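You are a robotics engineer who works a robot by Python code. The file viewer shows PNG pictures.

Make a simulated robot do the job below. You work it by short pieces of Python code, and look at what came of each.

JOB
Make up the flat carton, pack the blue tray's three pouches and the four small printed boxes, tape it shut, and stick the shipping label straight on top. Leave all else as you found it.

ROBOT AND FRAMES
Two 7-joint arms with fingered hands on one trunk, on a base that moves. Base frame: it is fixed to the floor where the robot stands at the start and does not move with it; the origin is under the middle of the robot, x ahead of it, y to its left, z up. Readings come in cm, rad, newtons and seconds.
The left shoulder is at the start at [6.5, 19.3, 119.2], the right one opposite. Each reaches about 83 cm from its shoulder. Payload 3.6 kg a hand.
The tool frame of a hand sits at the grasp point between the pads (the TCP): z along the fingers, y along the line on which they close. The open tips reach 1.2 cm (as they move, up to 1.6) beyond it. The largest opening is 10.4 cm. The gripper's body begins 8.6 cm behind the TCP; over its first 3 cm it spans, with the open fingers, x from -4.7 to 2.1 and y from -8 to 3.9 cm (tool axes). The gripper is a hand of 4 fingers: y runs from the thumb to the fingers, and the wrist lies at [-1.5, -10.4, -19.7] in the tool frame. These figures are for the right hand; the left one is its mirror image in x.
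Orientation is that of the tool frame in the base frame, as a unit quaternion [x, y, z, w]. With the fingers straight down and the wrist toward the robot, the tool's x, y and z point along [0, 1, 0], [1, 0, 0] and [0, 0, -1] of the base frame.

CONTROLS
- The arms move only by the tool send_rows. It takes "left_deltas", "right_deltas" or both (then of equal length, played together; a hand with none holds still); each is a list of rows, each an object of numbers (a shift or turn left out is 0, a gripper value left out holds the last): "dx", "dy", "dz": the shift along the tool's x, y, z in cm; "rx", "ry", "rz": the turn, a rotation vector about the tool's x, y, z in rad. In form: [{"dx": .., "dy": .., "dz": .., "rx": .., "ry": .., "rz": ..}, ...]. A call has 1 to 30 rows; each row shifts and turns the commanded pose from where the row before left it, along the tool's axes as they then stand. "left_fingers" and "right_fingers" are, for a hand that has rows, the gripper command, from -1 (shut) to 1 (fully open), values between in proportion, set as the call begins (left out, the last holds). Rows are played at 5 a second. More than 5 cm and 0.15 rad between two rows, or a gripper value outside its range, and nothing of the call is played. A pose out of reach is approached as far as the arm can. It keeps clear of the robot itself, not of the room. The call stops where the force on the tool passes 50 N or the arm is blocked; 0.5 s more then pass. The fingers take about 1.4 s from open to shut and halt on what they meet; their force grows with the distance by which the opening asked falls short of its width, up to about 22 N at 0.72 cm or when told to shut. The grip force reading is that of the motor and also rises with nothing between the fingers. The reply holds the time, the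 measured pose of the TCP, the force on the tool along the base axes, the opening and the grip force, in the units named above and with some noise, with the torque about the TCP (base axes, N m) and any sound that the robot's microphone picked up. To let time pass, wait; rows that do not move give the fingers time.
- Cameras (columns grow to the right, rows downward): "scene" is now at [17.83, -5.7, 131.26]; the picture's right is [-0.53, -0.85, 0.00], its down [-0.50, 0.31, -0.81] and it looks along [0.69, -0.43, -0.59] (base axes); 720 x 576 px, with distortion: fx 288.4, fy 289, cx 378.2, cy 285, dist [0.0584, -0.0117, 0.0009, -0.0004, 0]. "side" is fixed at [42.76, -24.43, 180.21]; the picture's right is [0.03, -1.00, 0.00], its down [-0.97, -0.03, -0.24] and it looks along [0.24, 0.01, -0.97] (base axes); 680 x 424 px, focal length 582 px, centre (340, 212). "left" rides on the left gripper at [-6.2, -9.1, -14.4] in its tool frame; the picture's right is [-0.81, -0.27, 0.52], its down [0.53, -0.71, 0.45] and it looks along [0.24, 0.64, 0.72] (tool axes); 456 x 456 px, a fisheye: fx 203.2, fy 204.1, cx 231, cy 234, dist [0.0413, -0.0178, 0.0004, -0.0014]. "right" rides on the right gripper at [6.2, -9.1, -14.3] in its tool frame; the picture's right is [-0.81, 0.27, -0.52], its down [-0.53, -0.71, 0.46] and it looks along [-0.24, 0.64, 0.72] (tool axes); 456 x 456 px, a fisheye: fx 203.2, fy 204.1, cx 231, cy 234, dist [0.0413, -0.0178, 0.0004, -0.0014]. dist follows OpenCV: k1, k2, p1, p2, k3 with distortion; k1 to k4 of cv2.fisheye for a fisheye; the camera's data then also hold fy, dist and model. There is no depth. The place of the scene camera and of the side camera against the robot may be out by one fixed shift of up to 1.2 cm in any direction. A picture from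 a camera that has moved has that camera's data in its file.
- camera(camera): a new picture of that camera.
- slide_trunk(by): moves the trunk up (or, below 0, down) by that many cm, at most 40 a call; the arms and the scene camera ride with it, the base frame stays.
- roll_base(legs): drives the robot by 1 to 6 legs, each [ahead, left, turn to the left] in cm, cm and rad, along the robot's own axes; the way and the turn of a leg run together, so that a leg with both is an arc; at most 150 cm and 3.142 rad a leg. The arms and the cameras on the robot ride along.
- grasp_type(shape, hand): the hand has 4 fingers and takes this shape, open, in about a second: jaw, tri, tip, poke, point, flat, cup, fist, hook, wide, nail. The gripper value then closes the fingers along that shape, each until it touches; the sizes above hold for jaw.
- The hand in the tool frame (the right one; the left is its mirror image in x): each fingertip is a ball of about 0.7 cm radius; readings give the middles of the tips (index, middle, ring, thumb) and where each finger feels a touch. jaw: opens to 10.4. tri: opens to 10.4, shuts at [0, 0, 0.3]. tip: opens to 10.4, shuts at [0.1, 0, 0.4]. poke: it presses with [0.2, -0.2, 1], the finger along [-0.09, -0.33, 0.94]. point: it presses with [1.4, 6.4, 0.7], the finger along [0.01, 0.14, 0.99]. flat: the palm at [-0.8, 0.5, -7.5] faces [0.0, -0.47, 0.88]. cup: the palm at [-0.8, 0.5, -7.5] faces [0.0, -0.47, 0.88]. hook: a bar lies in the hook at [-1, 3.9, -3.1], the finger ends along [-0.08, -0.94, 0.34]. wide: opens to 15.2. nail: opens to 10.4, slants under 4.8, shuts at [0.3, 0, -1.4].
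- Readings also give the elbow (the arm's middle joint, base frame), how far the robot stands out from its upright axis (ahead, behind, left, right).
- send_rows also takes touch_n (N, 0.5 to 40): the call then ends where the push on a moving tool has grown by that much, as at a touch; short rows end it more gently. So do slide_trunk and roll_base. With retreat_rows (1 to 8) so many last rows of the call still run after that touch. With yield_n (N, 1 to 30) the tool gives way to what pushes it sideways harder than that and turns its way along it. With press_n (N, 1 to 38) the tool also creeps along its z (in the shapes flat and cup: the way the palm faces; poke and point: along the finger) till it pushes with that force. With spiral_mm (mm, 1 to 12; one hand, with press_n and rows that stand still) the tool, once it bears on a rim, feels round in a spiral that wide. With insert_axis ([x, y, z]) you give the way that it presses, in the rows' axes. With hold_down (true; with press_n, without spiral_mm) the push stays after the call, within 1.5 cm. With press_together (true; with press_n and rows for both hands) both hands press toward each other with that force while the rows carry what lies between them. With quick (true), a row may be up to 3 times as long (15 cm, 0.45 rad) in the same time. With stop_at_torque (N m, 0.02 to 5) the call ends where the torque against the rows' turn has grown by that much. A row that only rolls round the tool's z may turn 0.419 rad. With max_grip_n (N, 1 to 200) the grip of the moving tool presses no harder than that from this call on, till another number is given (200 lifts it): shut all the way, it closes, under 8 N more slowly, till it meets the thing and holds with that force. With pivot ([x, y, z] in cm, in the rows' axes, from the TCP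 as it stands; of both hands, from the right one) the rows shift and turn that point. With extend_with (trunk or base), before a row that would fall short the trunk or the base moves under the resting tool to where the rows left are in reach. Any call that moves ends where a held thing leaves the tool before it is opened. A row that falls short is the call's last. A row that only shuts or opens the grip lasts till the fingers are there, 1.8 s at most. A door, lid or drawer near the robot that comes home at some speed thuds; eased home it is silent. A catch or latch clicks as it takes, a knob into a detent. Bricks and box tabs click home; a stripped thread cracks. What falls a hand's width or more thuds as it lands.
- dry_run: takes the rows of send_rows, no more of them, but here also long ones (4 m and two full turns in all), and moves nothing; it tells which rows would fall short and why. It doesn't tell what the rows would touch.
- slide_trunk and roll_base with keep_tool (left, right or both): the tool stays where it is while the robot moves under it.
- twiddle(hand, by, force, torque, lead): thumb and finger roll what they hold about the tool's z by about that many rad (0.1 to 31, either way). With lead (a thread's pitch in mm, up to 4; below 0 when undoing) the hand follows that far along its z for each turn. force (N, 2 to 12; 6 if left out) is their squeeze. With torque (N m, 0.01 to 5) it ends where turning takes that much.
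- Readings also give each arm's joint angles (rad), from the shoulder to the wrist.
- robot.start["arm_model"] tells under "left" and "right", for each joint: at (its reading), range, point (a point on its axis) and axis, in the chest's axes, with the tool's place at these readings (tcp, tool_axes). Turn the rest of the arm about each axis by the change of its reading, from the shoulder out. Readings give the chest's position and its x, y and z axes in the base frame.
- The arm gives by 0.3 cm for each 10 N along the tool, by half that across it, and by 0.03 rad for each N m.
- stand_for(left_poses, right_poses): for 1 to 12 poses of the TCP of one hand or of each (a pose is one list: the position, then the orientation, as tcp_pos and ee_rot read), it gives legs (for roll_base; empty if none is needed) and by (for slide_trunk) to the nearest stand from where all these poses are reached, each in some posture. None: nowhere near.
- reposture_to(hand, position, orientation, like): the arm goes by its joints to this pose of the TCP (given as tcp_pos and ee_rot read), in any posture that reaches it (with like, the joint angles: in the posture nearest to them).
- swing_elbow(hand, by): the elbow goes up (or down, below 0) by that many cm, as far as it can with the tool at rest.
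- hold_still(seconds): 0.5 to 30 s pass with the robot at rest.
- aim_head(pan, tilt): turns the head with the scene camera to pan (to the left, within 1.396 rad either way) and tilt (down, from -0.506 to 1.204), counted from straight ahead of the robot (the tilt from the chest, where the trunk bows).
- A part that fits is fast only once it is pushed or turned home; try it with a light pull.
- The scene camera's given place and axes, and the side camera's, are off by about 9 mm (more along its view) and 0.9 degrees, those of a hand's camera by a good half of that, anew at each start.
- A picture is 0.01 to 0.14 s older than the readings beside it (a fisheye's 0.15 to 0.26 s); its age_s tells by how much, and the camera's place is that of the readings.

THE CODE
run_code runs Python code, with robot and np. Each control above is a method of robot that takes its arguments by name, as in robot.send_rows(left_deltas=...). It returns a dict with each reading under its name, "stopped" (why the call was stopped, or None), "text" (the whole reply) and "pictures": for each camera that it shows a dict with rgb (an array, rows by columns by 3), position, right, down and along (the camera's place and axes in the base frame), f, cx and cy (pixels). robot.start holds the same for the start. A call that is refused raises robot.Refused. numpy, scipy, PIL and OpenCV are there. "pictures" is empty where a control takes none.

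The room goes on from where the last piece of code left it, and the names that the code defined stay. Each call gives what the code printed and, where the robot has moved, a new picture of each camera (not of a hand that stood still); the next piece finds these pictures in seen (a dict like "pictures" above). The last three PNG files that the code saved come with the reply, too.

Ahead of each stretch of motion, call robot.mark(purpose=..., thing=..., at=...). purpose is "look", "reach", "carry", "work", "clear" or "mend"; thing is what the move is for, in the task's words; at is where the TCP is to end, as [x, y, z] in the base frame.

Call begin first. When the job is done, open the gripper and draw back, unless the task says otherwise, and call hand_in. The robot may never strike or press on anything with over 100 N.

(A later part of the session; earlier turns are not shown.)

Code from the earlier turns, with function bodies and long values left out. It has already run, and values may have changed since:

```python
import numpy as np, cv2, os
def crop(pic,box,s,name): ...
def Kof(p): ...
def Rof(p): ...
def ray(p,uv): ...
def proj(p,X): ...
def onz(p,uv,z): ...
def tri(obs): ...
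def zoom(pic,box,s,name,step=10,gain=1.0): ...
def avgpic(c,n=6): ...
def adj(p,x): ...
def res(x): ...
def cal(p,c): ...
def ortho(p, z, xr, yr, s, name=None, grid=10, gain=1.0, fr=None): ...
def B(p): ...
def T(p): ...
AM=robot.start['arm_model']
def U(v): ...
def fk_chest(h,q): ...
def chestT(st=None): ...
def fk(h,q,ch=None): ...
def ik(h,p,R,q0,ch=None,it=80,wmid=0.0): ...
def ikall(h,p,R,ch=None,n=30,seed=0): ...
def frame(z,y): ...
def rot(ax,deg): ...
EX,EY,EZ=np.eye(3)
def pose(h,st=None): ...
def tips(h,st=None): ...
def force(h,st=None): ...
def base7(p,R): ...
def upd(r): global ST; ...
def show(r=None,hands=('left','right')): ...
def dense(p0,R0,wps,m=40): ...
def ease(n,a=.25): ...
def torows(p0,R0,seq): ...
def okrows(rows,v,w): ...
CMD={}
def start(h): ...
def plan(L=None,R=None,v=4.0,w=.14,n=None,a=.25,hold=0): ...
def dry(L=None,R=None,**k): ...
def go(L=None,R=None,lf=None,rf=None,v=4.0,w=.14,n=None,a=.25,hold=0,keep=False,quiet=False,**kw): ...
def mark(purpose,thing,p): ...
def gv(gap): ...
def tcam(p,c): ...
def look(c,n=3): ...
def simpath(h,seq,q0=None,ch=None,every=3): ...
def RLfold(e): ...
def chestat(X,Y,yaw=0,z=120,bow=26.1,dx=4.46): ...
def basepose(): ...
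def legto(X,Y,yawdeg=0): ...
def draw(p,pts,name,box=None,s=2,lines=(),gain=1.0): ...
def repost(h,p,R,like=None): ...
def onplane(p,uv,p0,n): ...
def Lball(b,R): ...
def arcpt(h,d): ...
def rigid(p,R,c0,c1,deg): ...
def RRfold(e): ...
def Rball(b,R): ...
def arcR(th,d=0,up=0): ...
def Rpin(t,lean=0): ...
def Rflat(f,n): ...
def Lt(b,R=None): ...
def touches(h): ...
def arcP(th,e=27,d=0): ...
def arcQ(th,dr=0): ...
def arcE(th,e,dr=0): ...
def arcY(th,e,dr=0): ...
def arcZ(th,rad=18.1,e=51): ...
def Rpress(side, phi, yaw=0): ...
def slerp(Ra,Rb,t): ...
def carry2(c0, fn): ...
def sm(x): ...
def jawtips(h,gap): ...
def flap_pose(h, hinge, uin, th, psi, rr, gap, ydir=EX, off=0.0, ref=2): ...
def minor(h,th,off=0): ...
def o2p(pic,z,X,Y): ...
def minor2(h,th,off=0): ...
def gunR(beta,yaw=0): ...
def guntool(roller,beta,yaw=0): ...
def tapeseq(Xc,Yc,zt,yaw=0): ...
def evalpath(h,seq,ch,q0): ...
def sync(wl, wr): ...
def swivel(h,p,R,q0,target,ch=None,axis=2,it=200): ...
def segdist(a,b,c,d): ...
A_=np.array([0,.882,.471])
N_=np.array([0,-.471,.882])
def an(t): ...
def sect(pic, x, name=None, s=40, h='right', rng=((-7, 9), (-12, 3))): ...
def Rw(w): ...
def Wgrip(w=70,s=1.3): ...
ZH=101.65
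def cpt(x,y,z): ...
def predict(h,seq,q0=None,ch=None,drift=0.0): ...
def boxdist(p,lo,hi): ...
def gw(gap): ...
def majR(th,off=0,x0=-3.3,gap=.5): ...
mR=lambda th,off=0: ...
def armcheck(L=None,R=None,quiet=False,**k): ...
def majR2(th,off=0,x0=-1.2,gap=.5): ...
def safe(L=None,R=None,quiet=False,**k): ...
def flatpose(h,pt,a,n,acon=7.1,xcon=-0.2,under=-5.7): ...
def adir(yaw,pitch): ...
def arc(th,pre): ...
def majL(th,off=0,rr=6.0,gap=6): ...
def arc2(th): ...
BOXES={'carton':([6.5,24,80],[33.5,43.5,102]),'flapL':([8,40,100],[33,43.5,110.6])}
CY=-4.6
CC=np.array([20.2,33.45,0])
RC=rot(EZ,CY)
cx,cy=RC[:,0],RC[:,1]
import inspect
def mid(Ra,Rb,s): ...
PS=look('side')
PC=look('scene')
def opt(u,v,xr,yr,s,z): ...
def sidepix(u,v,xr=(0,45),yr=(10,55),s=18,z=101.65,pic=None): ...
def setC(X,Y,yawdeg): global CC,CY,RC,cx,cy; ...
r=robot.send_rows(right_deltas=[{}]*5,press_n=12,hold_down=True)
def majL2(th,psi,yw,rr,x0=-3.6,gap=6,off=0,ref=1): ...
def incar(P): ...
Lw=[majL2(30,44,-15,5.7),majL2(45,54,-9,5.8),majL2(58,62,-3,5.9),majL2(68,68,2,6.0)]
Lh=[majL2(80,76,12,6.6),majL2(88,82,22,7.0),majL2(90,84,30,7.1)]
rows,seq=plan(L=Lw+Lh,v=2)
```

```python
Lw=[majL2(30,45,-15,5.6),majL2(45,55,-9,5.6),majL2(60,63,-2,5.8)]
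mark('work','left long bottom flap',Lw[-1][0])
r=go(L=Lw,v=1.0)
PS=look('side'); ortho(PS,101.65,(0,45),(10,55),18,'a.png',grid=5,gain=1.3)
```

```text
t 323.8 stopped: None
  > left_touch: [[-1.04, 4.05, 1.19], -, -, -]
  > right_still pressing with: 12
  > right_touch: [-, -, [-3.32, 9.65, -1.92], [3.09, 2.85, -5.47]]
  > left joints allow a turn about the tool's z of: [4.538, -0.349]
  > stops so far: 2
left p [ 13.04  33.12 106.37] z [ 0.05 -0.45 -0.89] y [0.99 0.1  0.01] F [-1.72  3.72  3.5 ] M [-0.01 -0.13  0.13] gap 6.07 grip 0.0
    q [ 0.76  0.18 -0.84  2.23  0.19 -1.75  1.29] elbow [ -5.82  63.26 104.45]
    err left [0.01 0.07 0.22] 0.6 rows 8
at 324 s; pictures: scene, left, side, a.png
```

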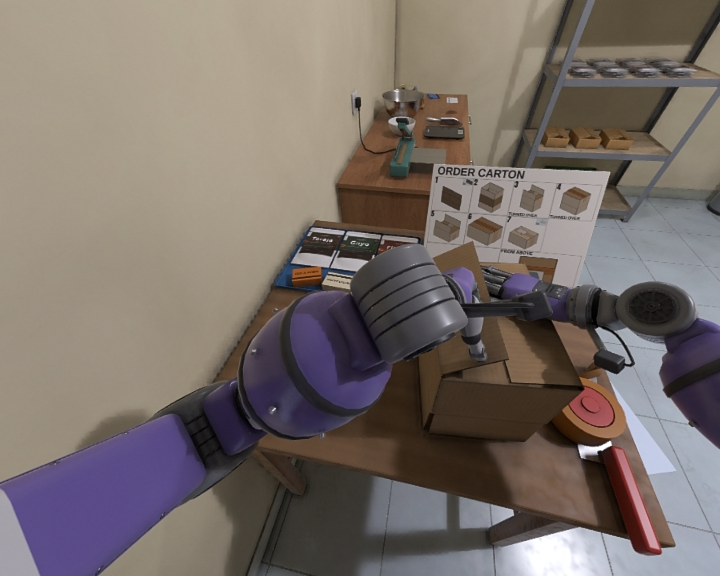

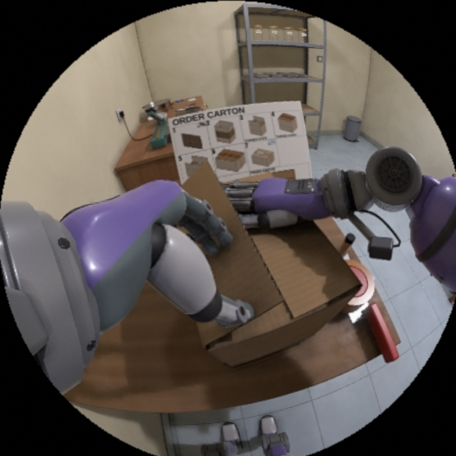

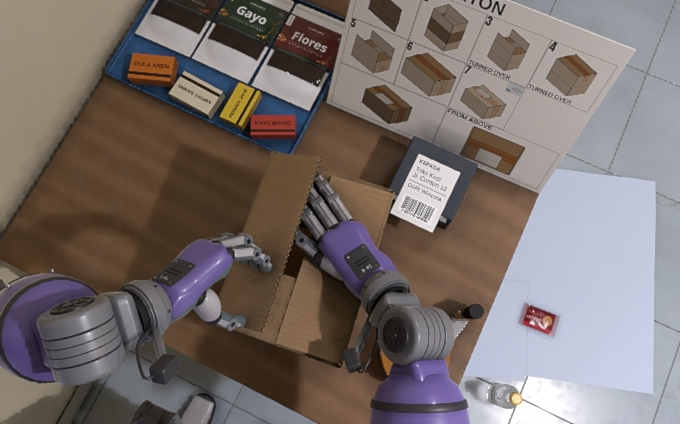

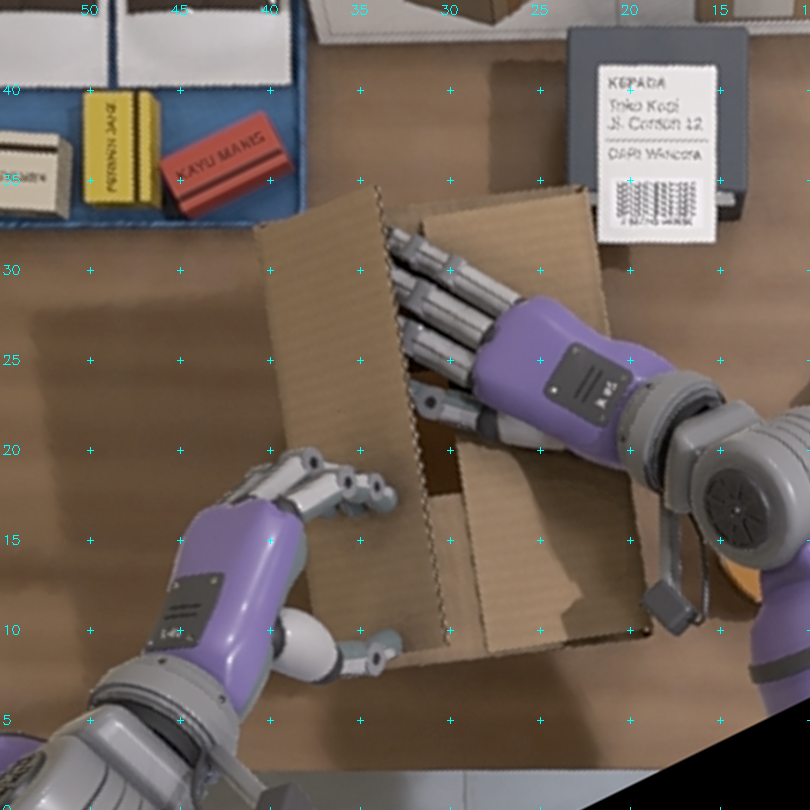

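```python
setC(20.8,29.8,8.0)
print(np.array(AM['left']['range']).T)
print(incar(tips('left')))
def holdL(tx,ty,yw,lean=6,gap=6,zc=None,pit=0):
    # thumb tip at carton (tx,ty); yw: yaw of y against carton x; lean: wrist leans to the left
    R=rot(cx,-lean)@rot(cy,pit)@rot(EZ,yw)@frame(-EZ,cx); b=jawtips('left',gap)@R.T
    p=cpt(tx,ty,0)-b[3]; p[2]=(zc or ZH+.15+.68)-b[:,2].min(); return p,R
for a in [dict(tx=-10.8,ty=3.0,yw=-30,lean=3),dict(tx=-10.8,ty=3.0,yw=-35,lean=0,pit=-1)]:
    p,R=holdL(**a); print(p,R[:,2],incar(jawtips('left',6)@R.T+p))
    Lw=[majL2(66,68,-5,5.6),majL2(73,72,-9,5.6),majL2(83,80,-20,6.8),(p,R)]
    for p_,R_ in Lw: print('  ',incar(jawtips('left',6)@R_.T+p_).round(1).tolist())
    print(safe(L=Lw,v=1.5))
    rows,seq=plan(L=Lw,v=1.5)
    for d in (0,.3): print([ (x[2].round().tolist()) for x in predict('left',seq['left'],drift=d)][::2],predict('left',seq['left'],drift=d)[-1][0])
```

```text
[[-1.15 -0.4  -2.57  0.03 -2.86 -2.01 -3.  ]
 [ 2.97  2.57  2.57  2.51  2.86  2.01  3.  ]]
[[ -3.54   3.4  106.4 ]
 [ -3.56   4.99 105.58]
 [ -3.34   6.76 105.13]
 [-11.12   4.4  106.11]]
[ 13.21  29.86 102.83] [ 0.01 -0.05 -1.  ] [[ -4.6   -1.27 102.61]
 [ -3.75   0.2  102.48]
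 [ -2.84   1.6  102.81]
 [-10.8    3.   102.49]]
   [[-3.7, 2.8, 105.4], [-3.6, 4.3, 104.7], [-3.4, 6.0, 104.4], [-11.2, 4.0, 105.2]]
   [[-3.9, 2.4, 104.7], [-3.6, 4.0, 104.1], [-3.2, 5.7, 103.9], [-11.2, 4.2, 104.6]]
   [[-4.2, 0.9, 103.7], [-3.6, 2.5, 103.3], [-2.9, 4.0, 103.4], [-11.0, 4.0, 103.6]]
   [[-4.6, -1.3, 102.6], [-3.8, 0.2, 102.5], [-2.8, 1.6, 102.8], [-10.8, 3.0, 102.5]]
left clear {'carton': (9.4, 'forearm', 5)} end elbow [[-1.0, 61.0, 109.0], [0.0, 63.0, 111.0]] q [ 1.07  0.18 -1.15  2.    0.41 -1.66  0.99]
True
[[-5.0, 63.0, 105.0], [-3.0, 62.0, 107.0], [-2.0, 61.0, 108.0]] [ 0.98  0.13 -1.06  2.    0.33 -1.7   0.89]
[[-5.0, 63.0, 105.0], [-2.0, 63.0, 108.0], [-0.0, 63.0, 110.0]] [ 1.07  0.18 -1.15  2.    0.41 -1.66  0.99]
[ 13.07  29.54 102.82] [ 0.02  0.   -1.  ] [[ -5.    -1.79 102.52]
 [ -4.02  -0.4  102.48]
 [ -3.     0.9  102.9 ]
 [-10.8    3.   102.52]]
   [[-3.7, 2.8, 105.4], [-3.6, 4.3, 104.7], [-3.4, 6.0, 104.4], [-11.2, 4.0, 105.2]]
   [[-3.9, 2.4, 104.7], [-3.6, 4.0, 104.1], [-3.2, 5.7, 103.9], [-11.2, 4.2, 104.6]]
   [[-4.2, 0.9, 103.7], [-3.6, 2.5, 103.3], [-2.9, 4.0, 103.4], [-11.0, 4.0, 103.6]]
   [[-5.0, -1.8, 102.5], [-4.0, -0.4, 102.5], [-3.0, 0.9, 102.9], [-10.8, 3.0, 102.5]]
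left clear {'carton': (9.6, 'forearm', 6)} end elbow [[-1.0, 61.0, 109.0], [1.0, 62.0, 112.0]] q [ 1.12  0.18 -1.2   1.98  0.45 -1.64  0.94]
True
[[-5.0, 63.0, 105.0], [-3.0, 62.0, 107.0], [-2.0, 62.0, 108.0], [-1.0, 61.0, 109.0]] [ 1.01  0.13 -1.09  1.98  0.36 -1.7   0.81]
[[-5.0, 63.0, 105.0], [-3.0, 63.0, 107.0], [-0.0, 63.0, 110.0], [1.0, 62.0, 112.0]] [ 1.12  0.18 -1.2   1.98  0.45 -1.64  0.94]
at 324 s; pictures: scene, side
```

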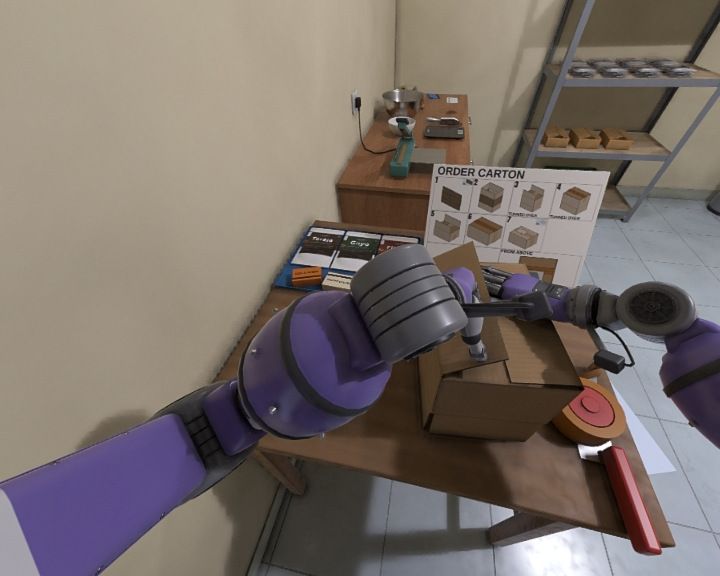

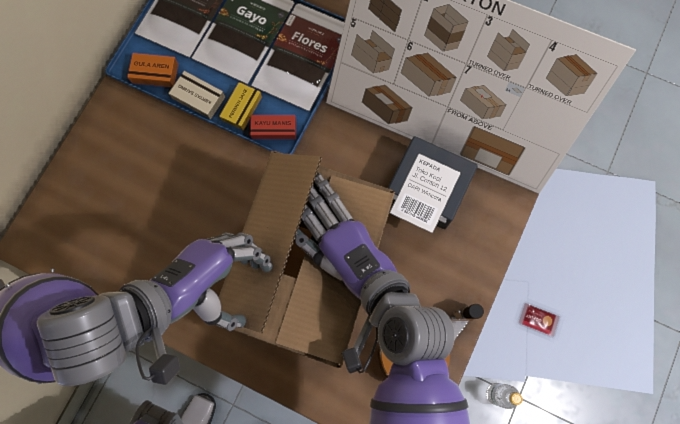

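```python
CMD.pop('right',None) if isinstance(CMD,dict) else None
print(start('right')[0],pose('right')[0])
pr,Rr=pose('right')
Lw=[majL2(65,67,-5,5.0),majL2(69,70,-7,4.8),majL2(74,73,-10,4.7)]
for p_,R_ in Lw: print('  ',incar(jawtips('left',6)@R_.T+p_).round(1).tolist())
Rw_=[(pr+[0,0,.75]-cy*.3,Rr),(pr+[0,0,.95]-cy*3,Rr),(pr+[0,0,.8]-cy*5.6,Rr)]
fl,fr=sync(Lw,Rw_)
if safe(L=fl,R=fr,v=1.0):
    mark('work','long bottom flaps',Lw[-1][0])
    r=go(L=fl,R=fr,v=1.0)
    PS=look('side'); ortho(PS,101.65,(0,45),(10,55),18,'a.png',grid=5,gain=1.3)
    print(incar(tips('left')),incar(tips('right')))
```

```text
[24.68 27.75 95.66] [24.68 27.75 95.66]
   [[-3.7, 3.4, 105.2], [-3.6, 4.9, 104.5], [-3.4, 6.6, 104.2], [-11.2, 4.6, 105.1]]
   [[-3.8, 3.4, 104.8], [-3.6, 4.9, 104.1], [-3.3, 6.6, 104.0], [-11.2, 4.9, 104.7]]
   [[-3.9, 3.2, 104.3], [-3.6, 4.8, 103.7], [-3.2, 6.5, 103.6], [-11.2, 5.1, 104.2]]
left clear {} end elbow [[-4.0, 63.0, 106.0], [-1.0, 66.0, 109.0]] q [ 0.99  0.29 -1.06  2.16  0.38 -1.72  1.35]
right clear {'carton': (5.7, 'wrist', 0)} end elbow [[-10.0, -0.0, 112.0], [-10.0, 1.0, 110.0]] q [ 0.71  0.74 -0.49  1.46  1.67 -0.95 -0.99]
t 326.7 stopped: None
  > left_touch: [[-0.97, 4.15, 1.16], -, -, -]
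  > right_touch: [-, [-1.12, 10.51, -1.41], [-3.29, 8.97, -2.43], [3.61, 4.61, -4.59]]
  > left joints allow a turn about the tool's z of: [4.189, -0.349]
  > right joints allow a turn about the tool's z of: [2.793, -2.269]
  > stops so far: 2
left p [ 12.93  33.19 104.54] z [-0.01 -0.3  -0.96] y [ 1.   -0.04  0.  ] F [0.67 1.41 6.6 ] M [-0.08 -0.28  0.06] gap 6.17 grip 0.0
    q [ 0.87  0.22 -0.94  2.16  0.29 -1.76  1.21] elbow [ -3.63  64.01 106.42]
right p [25.31 22.44 96.08] z [ 0.19  0.31 -0.93] y [0.47 0.81 0.36] F [-1.06  3.25  4.  ] M [ 0.04 -0.14  0.13] gap 9.61 grip 0.0
    q [ 0.76  0.8  -0.61  1.47  1.72 -0.89 -1.  ] elbow [-10.02  -0.23 111.61]
    err left [ 0.1  -0.08  0.09] 0.3 rows 12
    err right [-0.14  0.23 -0.38] 1.3 rows 12
[[ -3.78   3.07 104.4 ]
 [ -3.59   4.68 103.87]
 [ -3.11   6.44 103.72]
 [-11.17   5.09 104.29]] [[  7.47  -0.84 101.81]
 [ 10.01  -1.24 101.89]
 [ 11.05  -3.37 101.9 ]
 [  2.69  -2.67 102.56]]
at 327 s; pictures: scene, right, left, side, a.png
```

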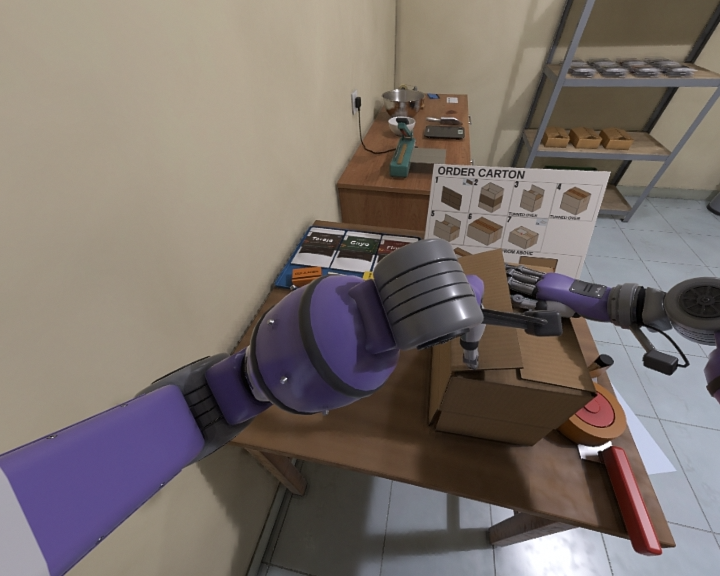

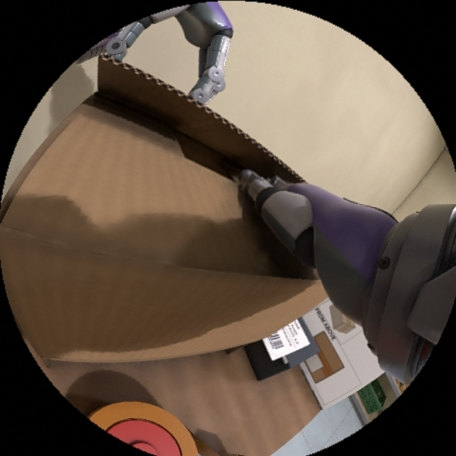

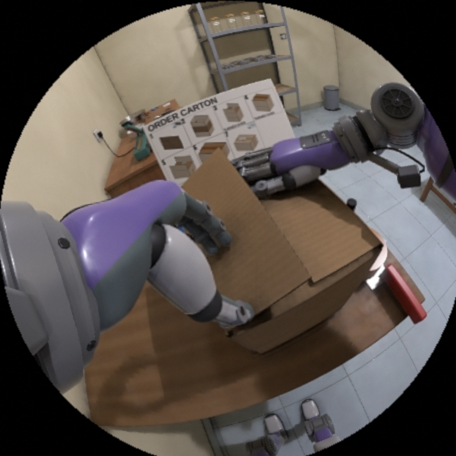

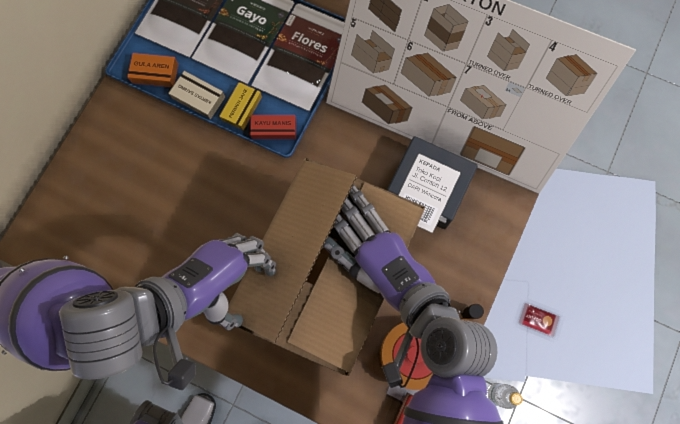

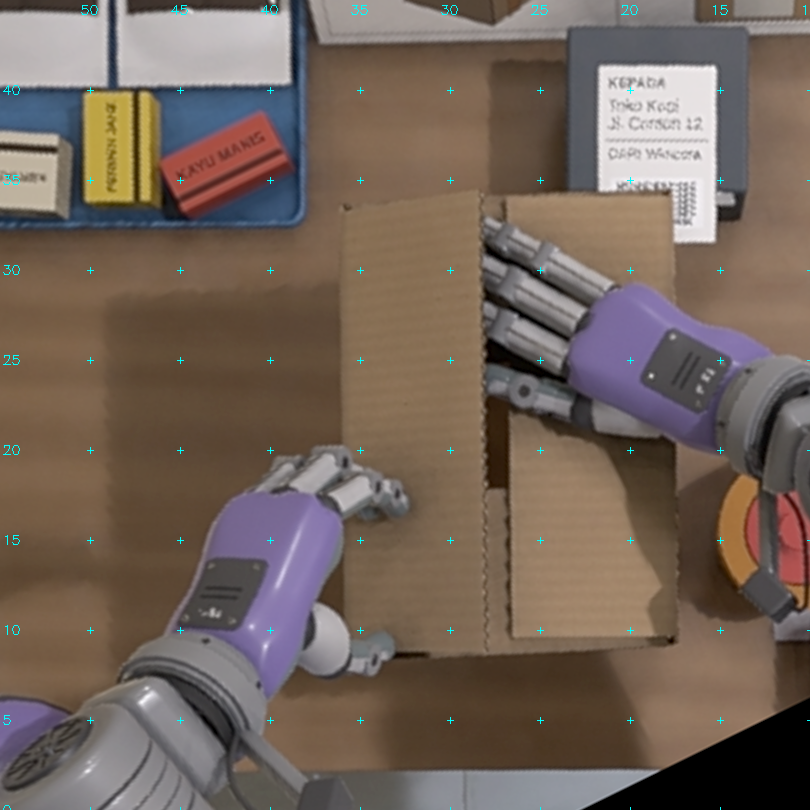

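```python
PS=look('side'); PC=look('scene'); PL=look('left'); PR=look('right')
zoom(PC,(400,220,660,470),4,'b.png',gain=1.3)
zoom(PR,(0,0,456,456),2,'c.png',step=20,gain=1.3)
ortho(PS,101.65,(0,45),(10,55),18,'a.png',grid=5,gain=1.3)
print(force('left'),force('right'))
```

```text
[0.67 1.41 6.6 ] [-1.06  3.25  4.  ]
at 327 s; pictures: b.png, c.png, a.png
```

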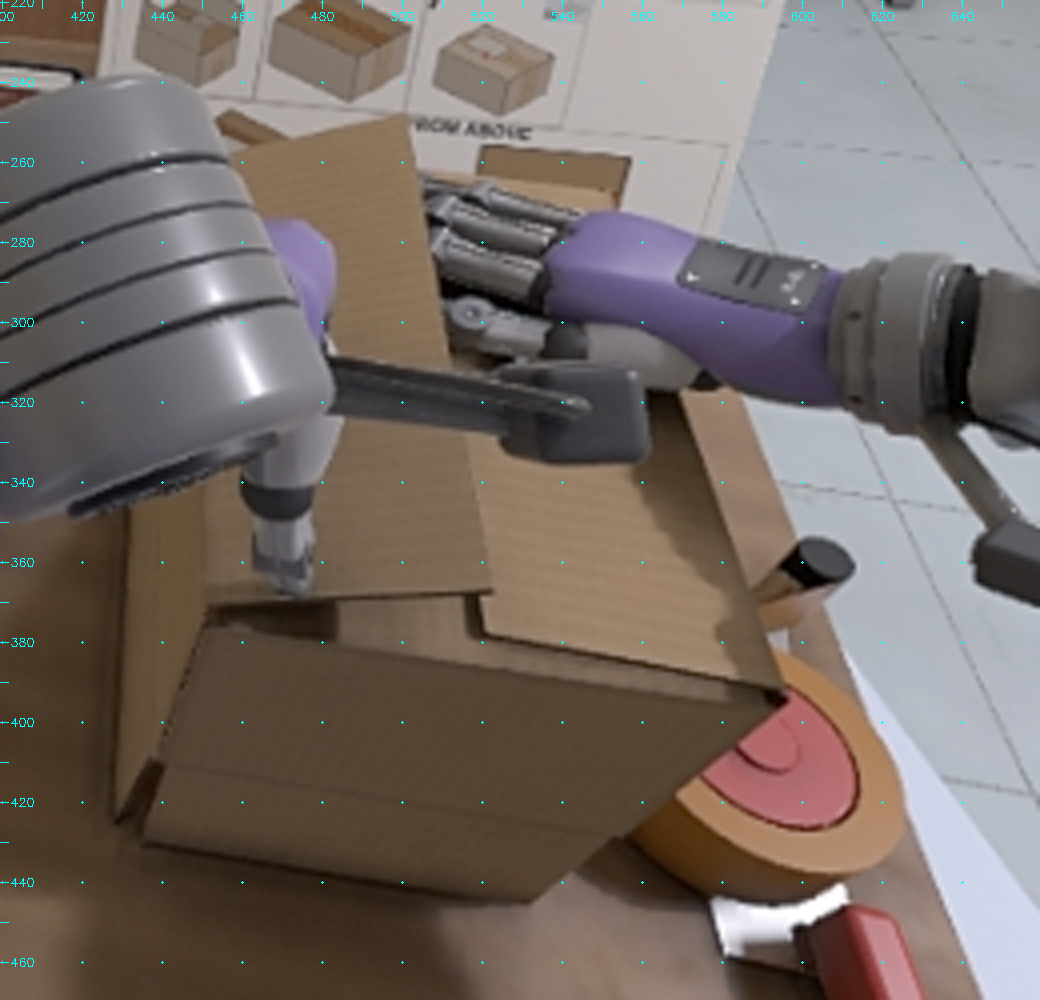

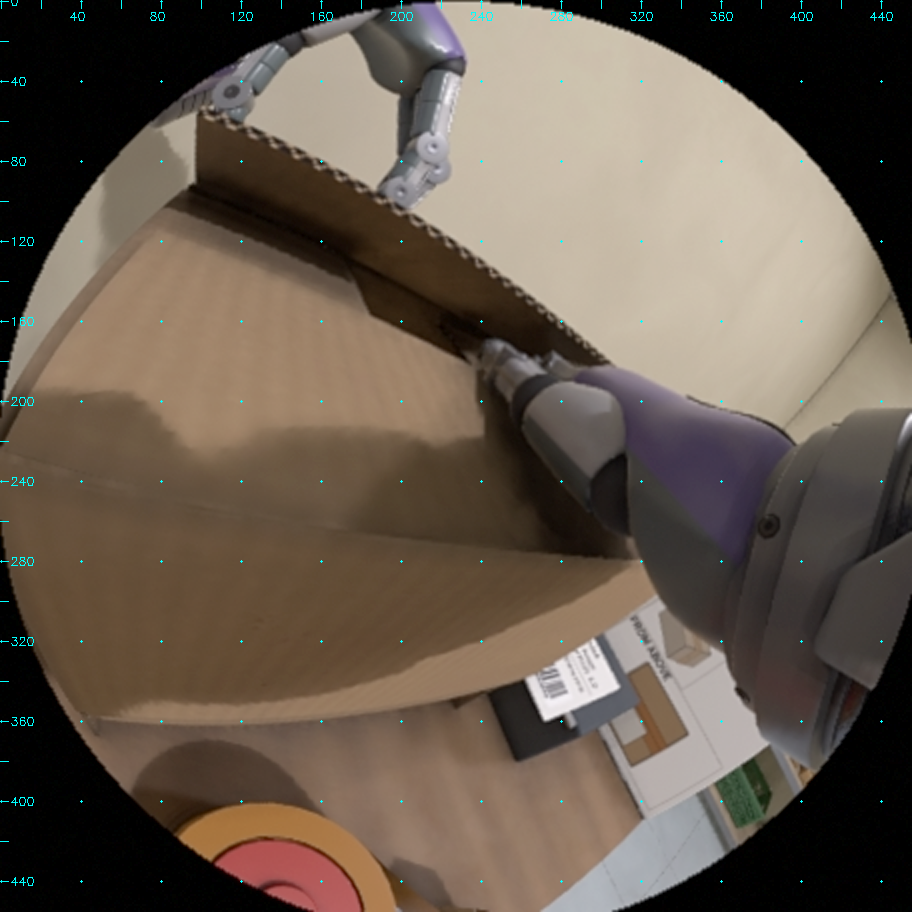

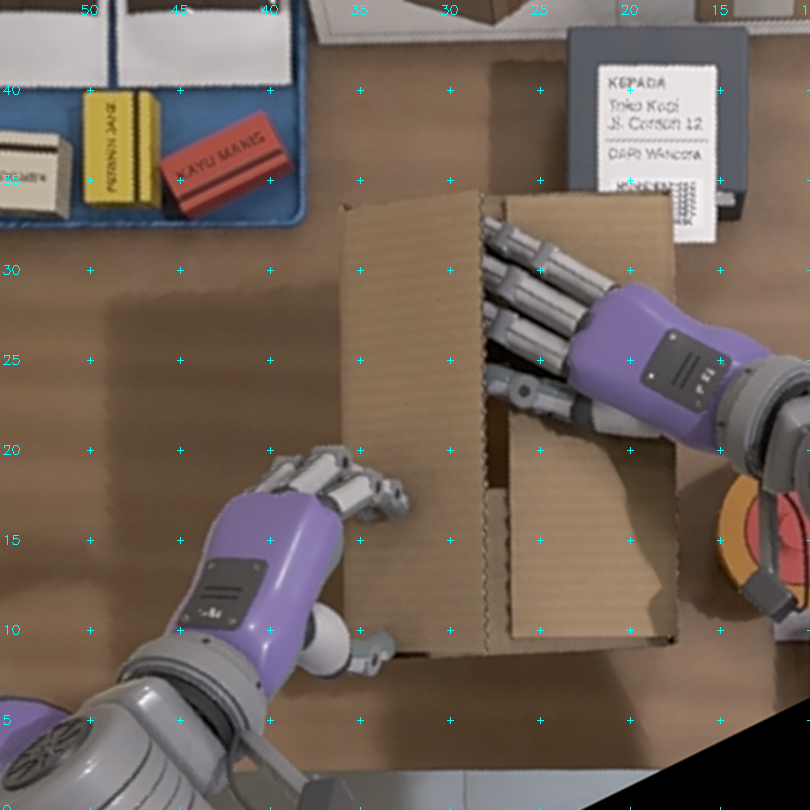

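```python
for nm,(u,v),(a,b) in [('Lflap near tip',(487,652),(522.5,367.5)),('Lflap far tip',(481,190),(501,248)),('Rflap near tip',(512,636),(521,378)),('NR',(677,642),(595.5,395))]:
    print(nm,tri([(PS,sidepix(u,v)),(PC,(a,b))]))
print('bottom',onz(PC,(435.5,430.5),80.05),onz(PC,(532,445),80.05),'Lflap',onz(PC,(428.5,425),80.05),'NL top',onz(PC,(451,373),101.65))
print(tips('right'),tips('left'))
pr,Rr=pose('right'); print('a',Rr@A_,'n',Rr@N_,'x',Rr[:,0])
```

```text
Lflap near tip (array([  8.98,  27.65, 105.4 ]), [0.17, 0.17])
Lflap far tip (array([ 33.33,  27.99, 105.72]), [0.22, 0.22])
Rflap near tip (array([  9.72,  26.62, 101.71]), [0.09, 0.09])
NR (array([  9.42,  17.47, 101.41]), [0.13, 0.13])
bottom [ 8.38 35.34 80.05] [ 9.58 17.98 80.05] Lflap [ 9.1  36.71 80.05] NL top [  8.61  36.03 101.65]
[[ 28.31  30.01 101.81]
 [ 30.89  29.96 101.89]
 [ 32.21  28.   101.9 ]
 [ 23.84  27.53 102.56]] [[ 16.63  32.31 104.4 ]
 [ 16.59  33.93 103.87]
 [ 16.82  35.74 103.72]
 [  9.03  33.28 104.29]]
a [ 0.5   0.86 -0.12] n [-0.05 -0.1  -0.99] x [-0.86  0.5  -0.01]
at 327 s; pictures: none, as the robot has not moved
```

```python
setC(21.1,26.75,0.3)
def spin(pR,c,ax,deg,shift=(0,0,0)):
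    Q=rot(U(np.array(ax,float)),deg); c=np.array(c,float); return c+Q@(pR[0]-c)+np.array(shift,float),Q@pR[1]
CMD.pop('right',None)
P0=pose('right'); hc=cpt(0,-9.12,102.2); t0=(tips('right')-P0[0])@P0[1]
Rw_=[spin(P0,hc,cx,7,(0,-.2,.1)),spin(P0,hc,cx,10,(-.6,-2,.15)),spin(P0,hc,cx,12,(-1.5,-4.9,.1))]
for p,R in Rw_: print(incar(t0@R.T+p).round(1).tolist())
if safe(R=Rw_,v=1.0,w=.06):
    mark('work','right long bottom flap',Rw_[-1][0])
    r=go(R=Rw_,v=1.0,w=.06)
    PS=look('side'); ortho(PS,101.65,(0,45),(10,55),18,'a.png',grid=5,gain=1.3)
    print(incar(tips('left')),incar(tips('right')))
```

```text
[[7.2, 3.0, 103.4], [9.8, 2.9, 103.5], [11.1, 1.0, 103.3], [2.7, 0.5, 103.9]]
[[6.6, 1.1, 104.1], [9.2, 1.0, 104.2], [10.5, -0.9, 103.8], [2.1, -1.4, 104.4]]
[[5.7, -1.9, 104.5], [8.3, -1.9, 104.6], [9.6, -3.9, 104.2], [1.2, -4.4, 104.7]]
right clear {'carton': (7.0, 'forearm', 4)} end elbow [[-12.0, -1.0, 111.0], [-12.0, 1.0, 108.0]] q [ 0.59  0.7  -0.24  1.36  1.86 -1.12 -1.18]
t 329.6 stopped: None
  > right_touch: [-, -, [-3.27, 8.72, -2.86], [3.92, 5.42, -4.1]]
  > right joints allow a turn about the tool's z of: [0.524, -1.92]
  > stops so far: 2
right p [23.81 18.57 97.3 ] z [ 0.19  0.49 -0.85] y [0.47 0.71 0.52] F [0.89 1.18 2.8 ] M [-0.01 -0.05  0.05] gap 9.61 grip 0.0
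    q [ 0.63  0.81 -0.41  1.36  2.01 -1.   -1.22] elbow [-12.33  -0.69 110.58]
    err right [-0.   -0.14 -0.01] 0.4 rows 12
[[ -4.48   5.71 104.03]
 [ -4.48   7.28 103.53]
 [ -4.24   9.09 103.39]
 [-12.04   6.67 104.05]] [[  5.74  -1.98 104.44]
 [  8.25  -2.18 104.35]
 [  9.55  -4.08 104.2 ]
 [  0.93  -4.42 104.63]]
at 330 s; pictures: scene, right, left, side, a.png
```

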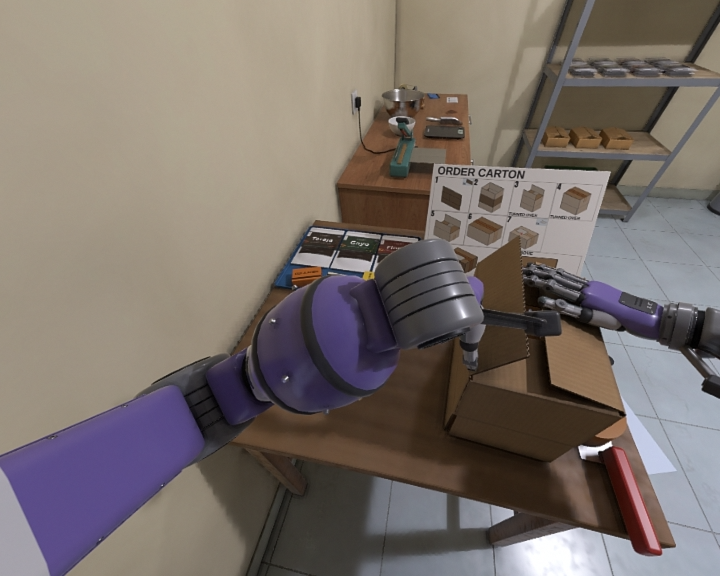

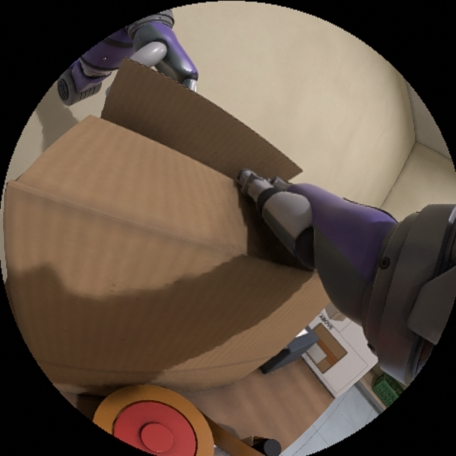

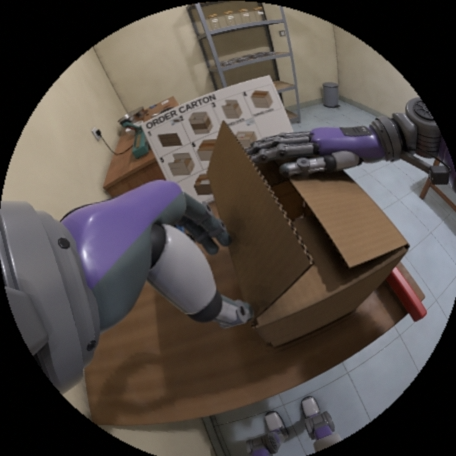

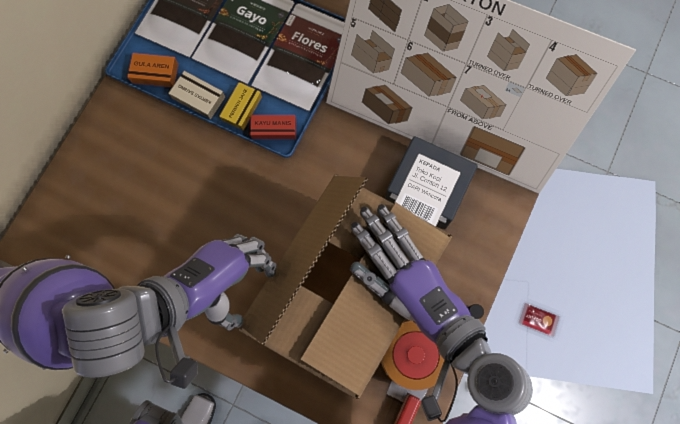

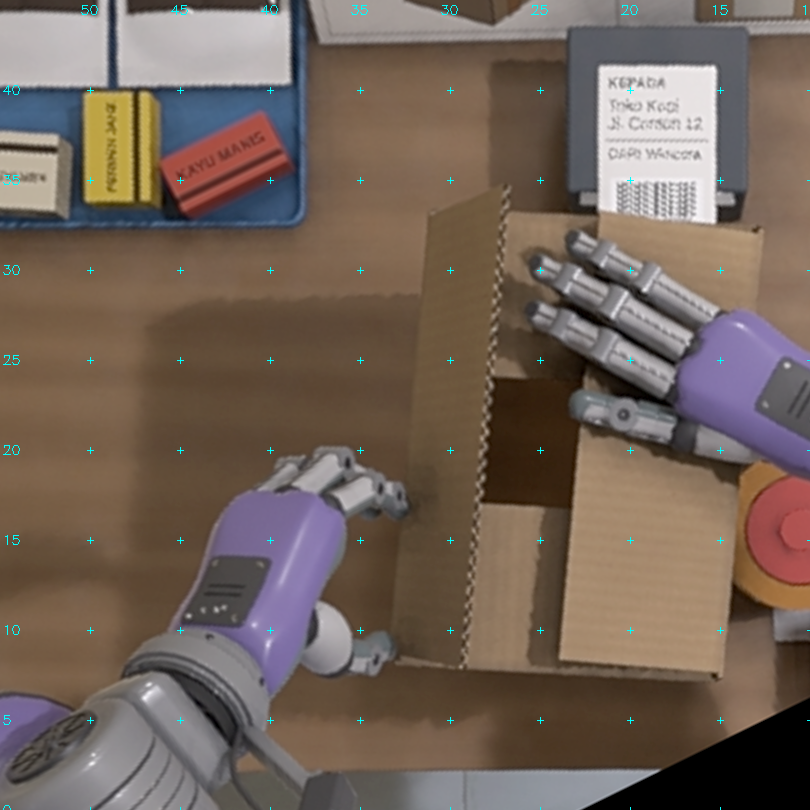

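```python
Cnow=np.array([19.95,23.0,0]); setC(20.2,33.5,0)
P0=start('right'); d=CC-Cnow
Rw_=[spin(P0,Cnow,EZ,4.8*s,d*s-[0,0,.25]) for s in (.3,.65,1)]
pl,Rl=start('left'); Lend=majL2(35,48,-4,5.8,x0=-2.3,off=1.0)
Lw=[(pl+[.3,4.3,1.3],mid(Rl,Lend[1],.3)),(pl+[.7,7.3,3.0],mid(Rl,Lend[1],.65)),Lend]
print(Lend[0],pl,incar(jawtips('left',6)@Lend[1].T+Lend[0]))
fl,fr=sync(Lw,Rw_)
for s in np.linspace(0,1,7):
    p,R=fl(s); q=fr(s)[0]; print(round(s,2),p-pl,q-P0[0])
print(safe(L=fl,R=fr,v=2.0))
```

```text
[ 14.17  40.77 108.67] [ 12.93  33.27 104.25] [[ -2.39   6.34 108.82]
 [ -2.3    7.56 107.64]
 [ -2.1    9.05 106.82]
 [ -9.83   7.37 108.49]]
0.0 [0. 0. 0.] [0. 0. 0.]
0.17 [0.14 2.36 0.62] [ 0.09  1.59 -0.17]
0.33 [0.3  4.35 1.32] [ 0.19  3.3  -0.25]
0.5 [0.49 6.24 2.16] [ 0.29  5.15 -0.25]
0.67 [0.7  7.3  3.01] [ 0.4   7.07 -0.25]
0.83 [0.95 7.45 3.75] [ 0.5   8.95 -0.25]
1.0 [1.24 7.5  4.42] [ 0.61 10.84 -0.25]
left CLOSE {'wall': (1.7, 'elbow', 7), 'carton': (9.9, 'forearm', 0)} end elbow [[-10.0, 74.0, 105.0], [-9.0, 77.0, 109.0]] q [ 0.73  0.66 -0.64  2.29  0.76 -1.21  1.25]
right clear {'carton': (8.3, 'forearm', 7)} end elbow [[-9.0, 3.0, 109.0], [-10.0, 5.0, 107.0]] q [ 0.67  0.58 -0.42  1.44  1.72 -1.01 -1.06]
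False
at 330 s; pictures: scene, side
```

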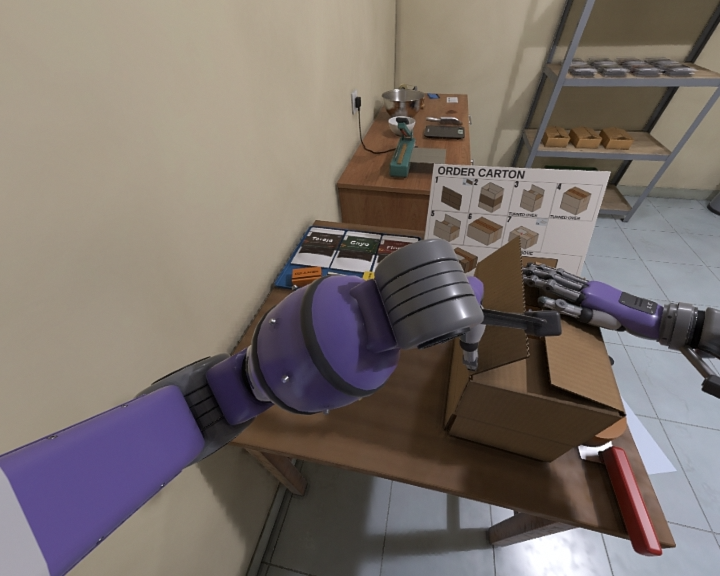

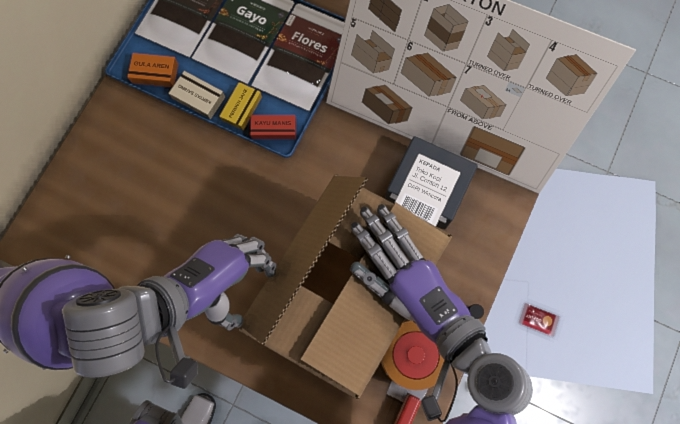

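```python
for Yc in (32.0,33.5):
  setC(20.2,Yc,0)
  for psi,yw in [(55,0),(62,0),(68,0),(62,8),(68,8),(73,4)]:
    Lend=majL2(35,psi,yw,5.6,x0=-2.3,off=1.0)
    rows,seq=plan(L=[Lend,majL2(60,max(psi,70),yw/2,5.6,x0=-2.3),majL2(90,85,0,5.6,x0=-2.3)],v=2)
    out=[]
    for dr in (0,.15,.3):
        pr_=predict('left',seq['left'],drift=dr); out.append((round(max(x[2][1] for x in pr_),1),round(min(x[0][5] for x in pr_),2)))
    print(Yc,psi,yw,out)
```

```text
32.0 55 0 [(np.float64(70.8), np.float64(-1.89)), (np.float64(72.5), np.float64(-1.85)), (np.float64(73.8), np.float64(-1.81))]
32.0 62 0 [(np.float64(69.5), np.float64(-1.89)), (np.float64(71.1), np.float64(-1.85)), (np.float64(72.4), np.float64(-1.8))]
32.0 68 0 [(np.float64(68.4), np.float64(-1.89)), (np.float64(70.1), np.float64(-1.85)), (np.float64(71.5), np.float64(-1.8))]
32.0 62 8 [(np.float64(68.0), np.float64(-1.89)), (np.float64(69.5), np.float64(-1.85)), (np.float64(70.8), np.float64(-1.8))]
32.0 68 8 [(np.float64(66.9), np.float64(-1.89)), (np.float64(68.4), np.float64(-1.85)), (np.float64(69.8), np.float64(-1.81))]
32.0 73 4 [(np.float64(66.7), np.float64(-1.89)), (np.float64(68.2), np.float64(-1.86)), (np.float64(69.6), np.float64(-1.82))]
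33.5 55 0 [(np.float64(72.0), np.float64(-1.89)), (np.float64(73.9), np.float64(-1.84)), (np.float64(75.4), np.float64(-1.79))]
33.5 62 0 [(np.float64(70.8), np.float64(-1.89)), (np.float64(72.7), np.float64(-1.84)), (np.float64(74.2), np.float64(-1.79))]
33.5 68 0 [(np.float64(69.8), np.float64(-1.89)), (np.float64(71.7), np.float64(-1.84)), (np.float64(73.2), np.float64(-1.79))]
33.5 62 8 [(np.float64(69.4), np.float64(-1.89)), (np.float64(71.2), np.float64(-1.84)), (np.float64(72.7), np.float64(-1.79))]
33.5 68 8 [(np.float64(68.3), np.float64(-1.89)), (np.float64(70.0), np.float64(-1.84)), (np.float64(71.5), np.float64(-1.79))]
33.5 73 4 [(np.float64(68.0), np.float64(-1.89)), (np.float64(69.8), np.float64(-1.84)), (np.float64(71.3), np.float64(-1.8))]
at 330 s; pictures: none, as the robot has not moved
```

```python
setC(20.2,32.0,0)
P0=start('right'); d=CC-Cnow
Rw_=[spin(P0,Cnow,EZ,4.8*s,d*s-[0,0,.25]) for s in (.3,.65,1)]
pl,Rl=start('left'); Lend=majL2(35,66,4,5.6,x0=-2.3,off=1.0); dl=Lend[0]-pl
Lw=[(pl+dl*.38+[0,.5,0],mid(Rl,Lend[1],.3)),(pl+dl*.72+[0,.3,0],mid(Rl,Lend[1],.65)),Lend]
print(dl,incar(jawtips('left',6)@Lend[1].T+Lend[0]))
fl,fr=sync(Lw,Rw_)
if safe(L=fl,R=fr,v=1.6):
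    mark('mend','carton',Rw_[-1][0])
    r=go(L=fl,R=fr,v=1.6)
    PS=look('side'); ortho(PS,101.65,(0,45),(10,55),18,'a.png',grid=5,gain=1.3)
    print(incar(tips('left')),incar(tips('right')))
```

```text
[1.34 5.74 4.34] [[ -2.19   6.58 108.52]
 [ -2.3    8.11 107.78]
 [ -2.32   9.79 107.47]
 [ -9.72   6.65 108.37]]
left clear {'wall': (7.5, 'elbow', 7)} end elbow [[-4.0, 68.0, 107.0], [-2.0, 71.0, 110.0]] q [ 0.98  0.46 -0.88  2.29  0.51 -1.7   1.42]
right clear {'carton': (7.9, 'forearm', 7)} end elbow [[-10.0, 3.0, 109.0], [-10.0, 5.0, 107.0]] q [ 0.66  0.59 -0.39  1.42  1.75 -1.04 -1.09]
t 331.7 stopped: None
  > right_touch: [-, -, [-3.23, 8.29, -3.01], [3.46, 3.53, -4.97]]
  > left joints allow a turn about the tool's z of: [4.363, -0.349]
  > right joints allow a turn about the tool's z of: [0.524, -2.094]
  > stops so far: 2
left p [ 14.26  38.97 108.46] z [ 0.03 -0.4  -0.92] y [1.   0.07 0.01] F [-0.4   0.15 -0.2 ] M [-0.02 -0.01  0.02] gap 6.13 grip 0.0
    q [ 0.84  0.35 -0.74  2.3   0.41 -1.78  1.25] elbow [ -4.27  68.44 107.11]
right p [24.57 27.82 96.83] z [ 0.14  0.51 -0.85] y [0.42 0.75 0.52] F [ 0.35 -1.71  2.  ] M [ 0.07  0.01 -0.03] gap 9.61 grip 0.0
    q [ 0.72  0.68 -0.55  1.42  1.89 -0.93 -1.11] elbow [ -9.18   2.66 109.11]
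    err left [-0.01 -0.05 -0.13] 0.5 rows 8
    err right [ 0.15 -0.09 -0.22] 0.6 rows 8
[[ -2.2    6.51 108.39]
 [ -2.37   8.   107.71]
 [ -2.32   9.8  107.36]
 [ -9.82   6.61 108.2 ]] [[  6.95   2.24 103.99]
 [  9.47   2.25 103.88]
 [ 10.99   0.5  103.5 ]
 [  2.46  -0.62 104.2 ]]
at 332 s; pictures: scene, right, left, side, a.png
```

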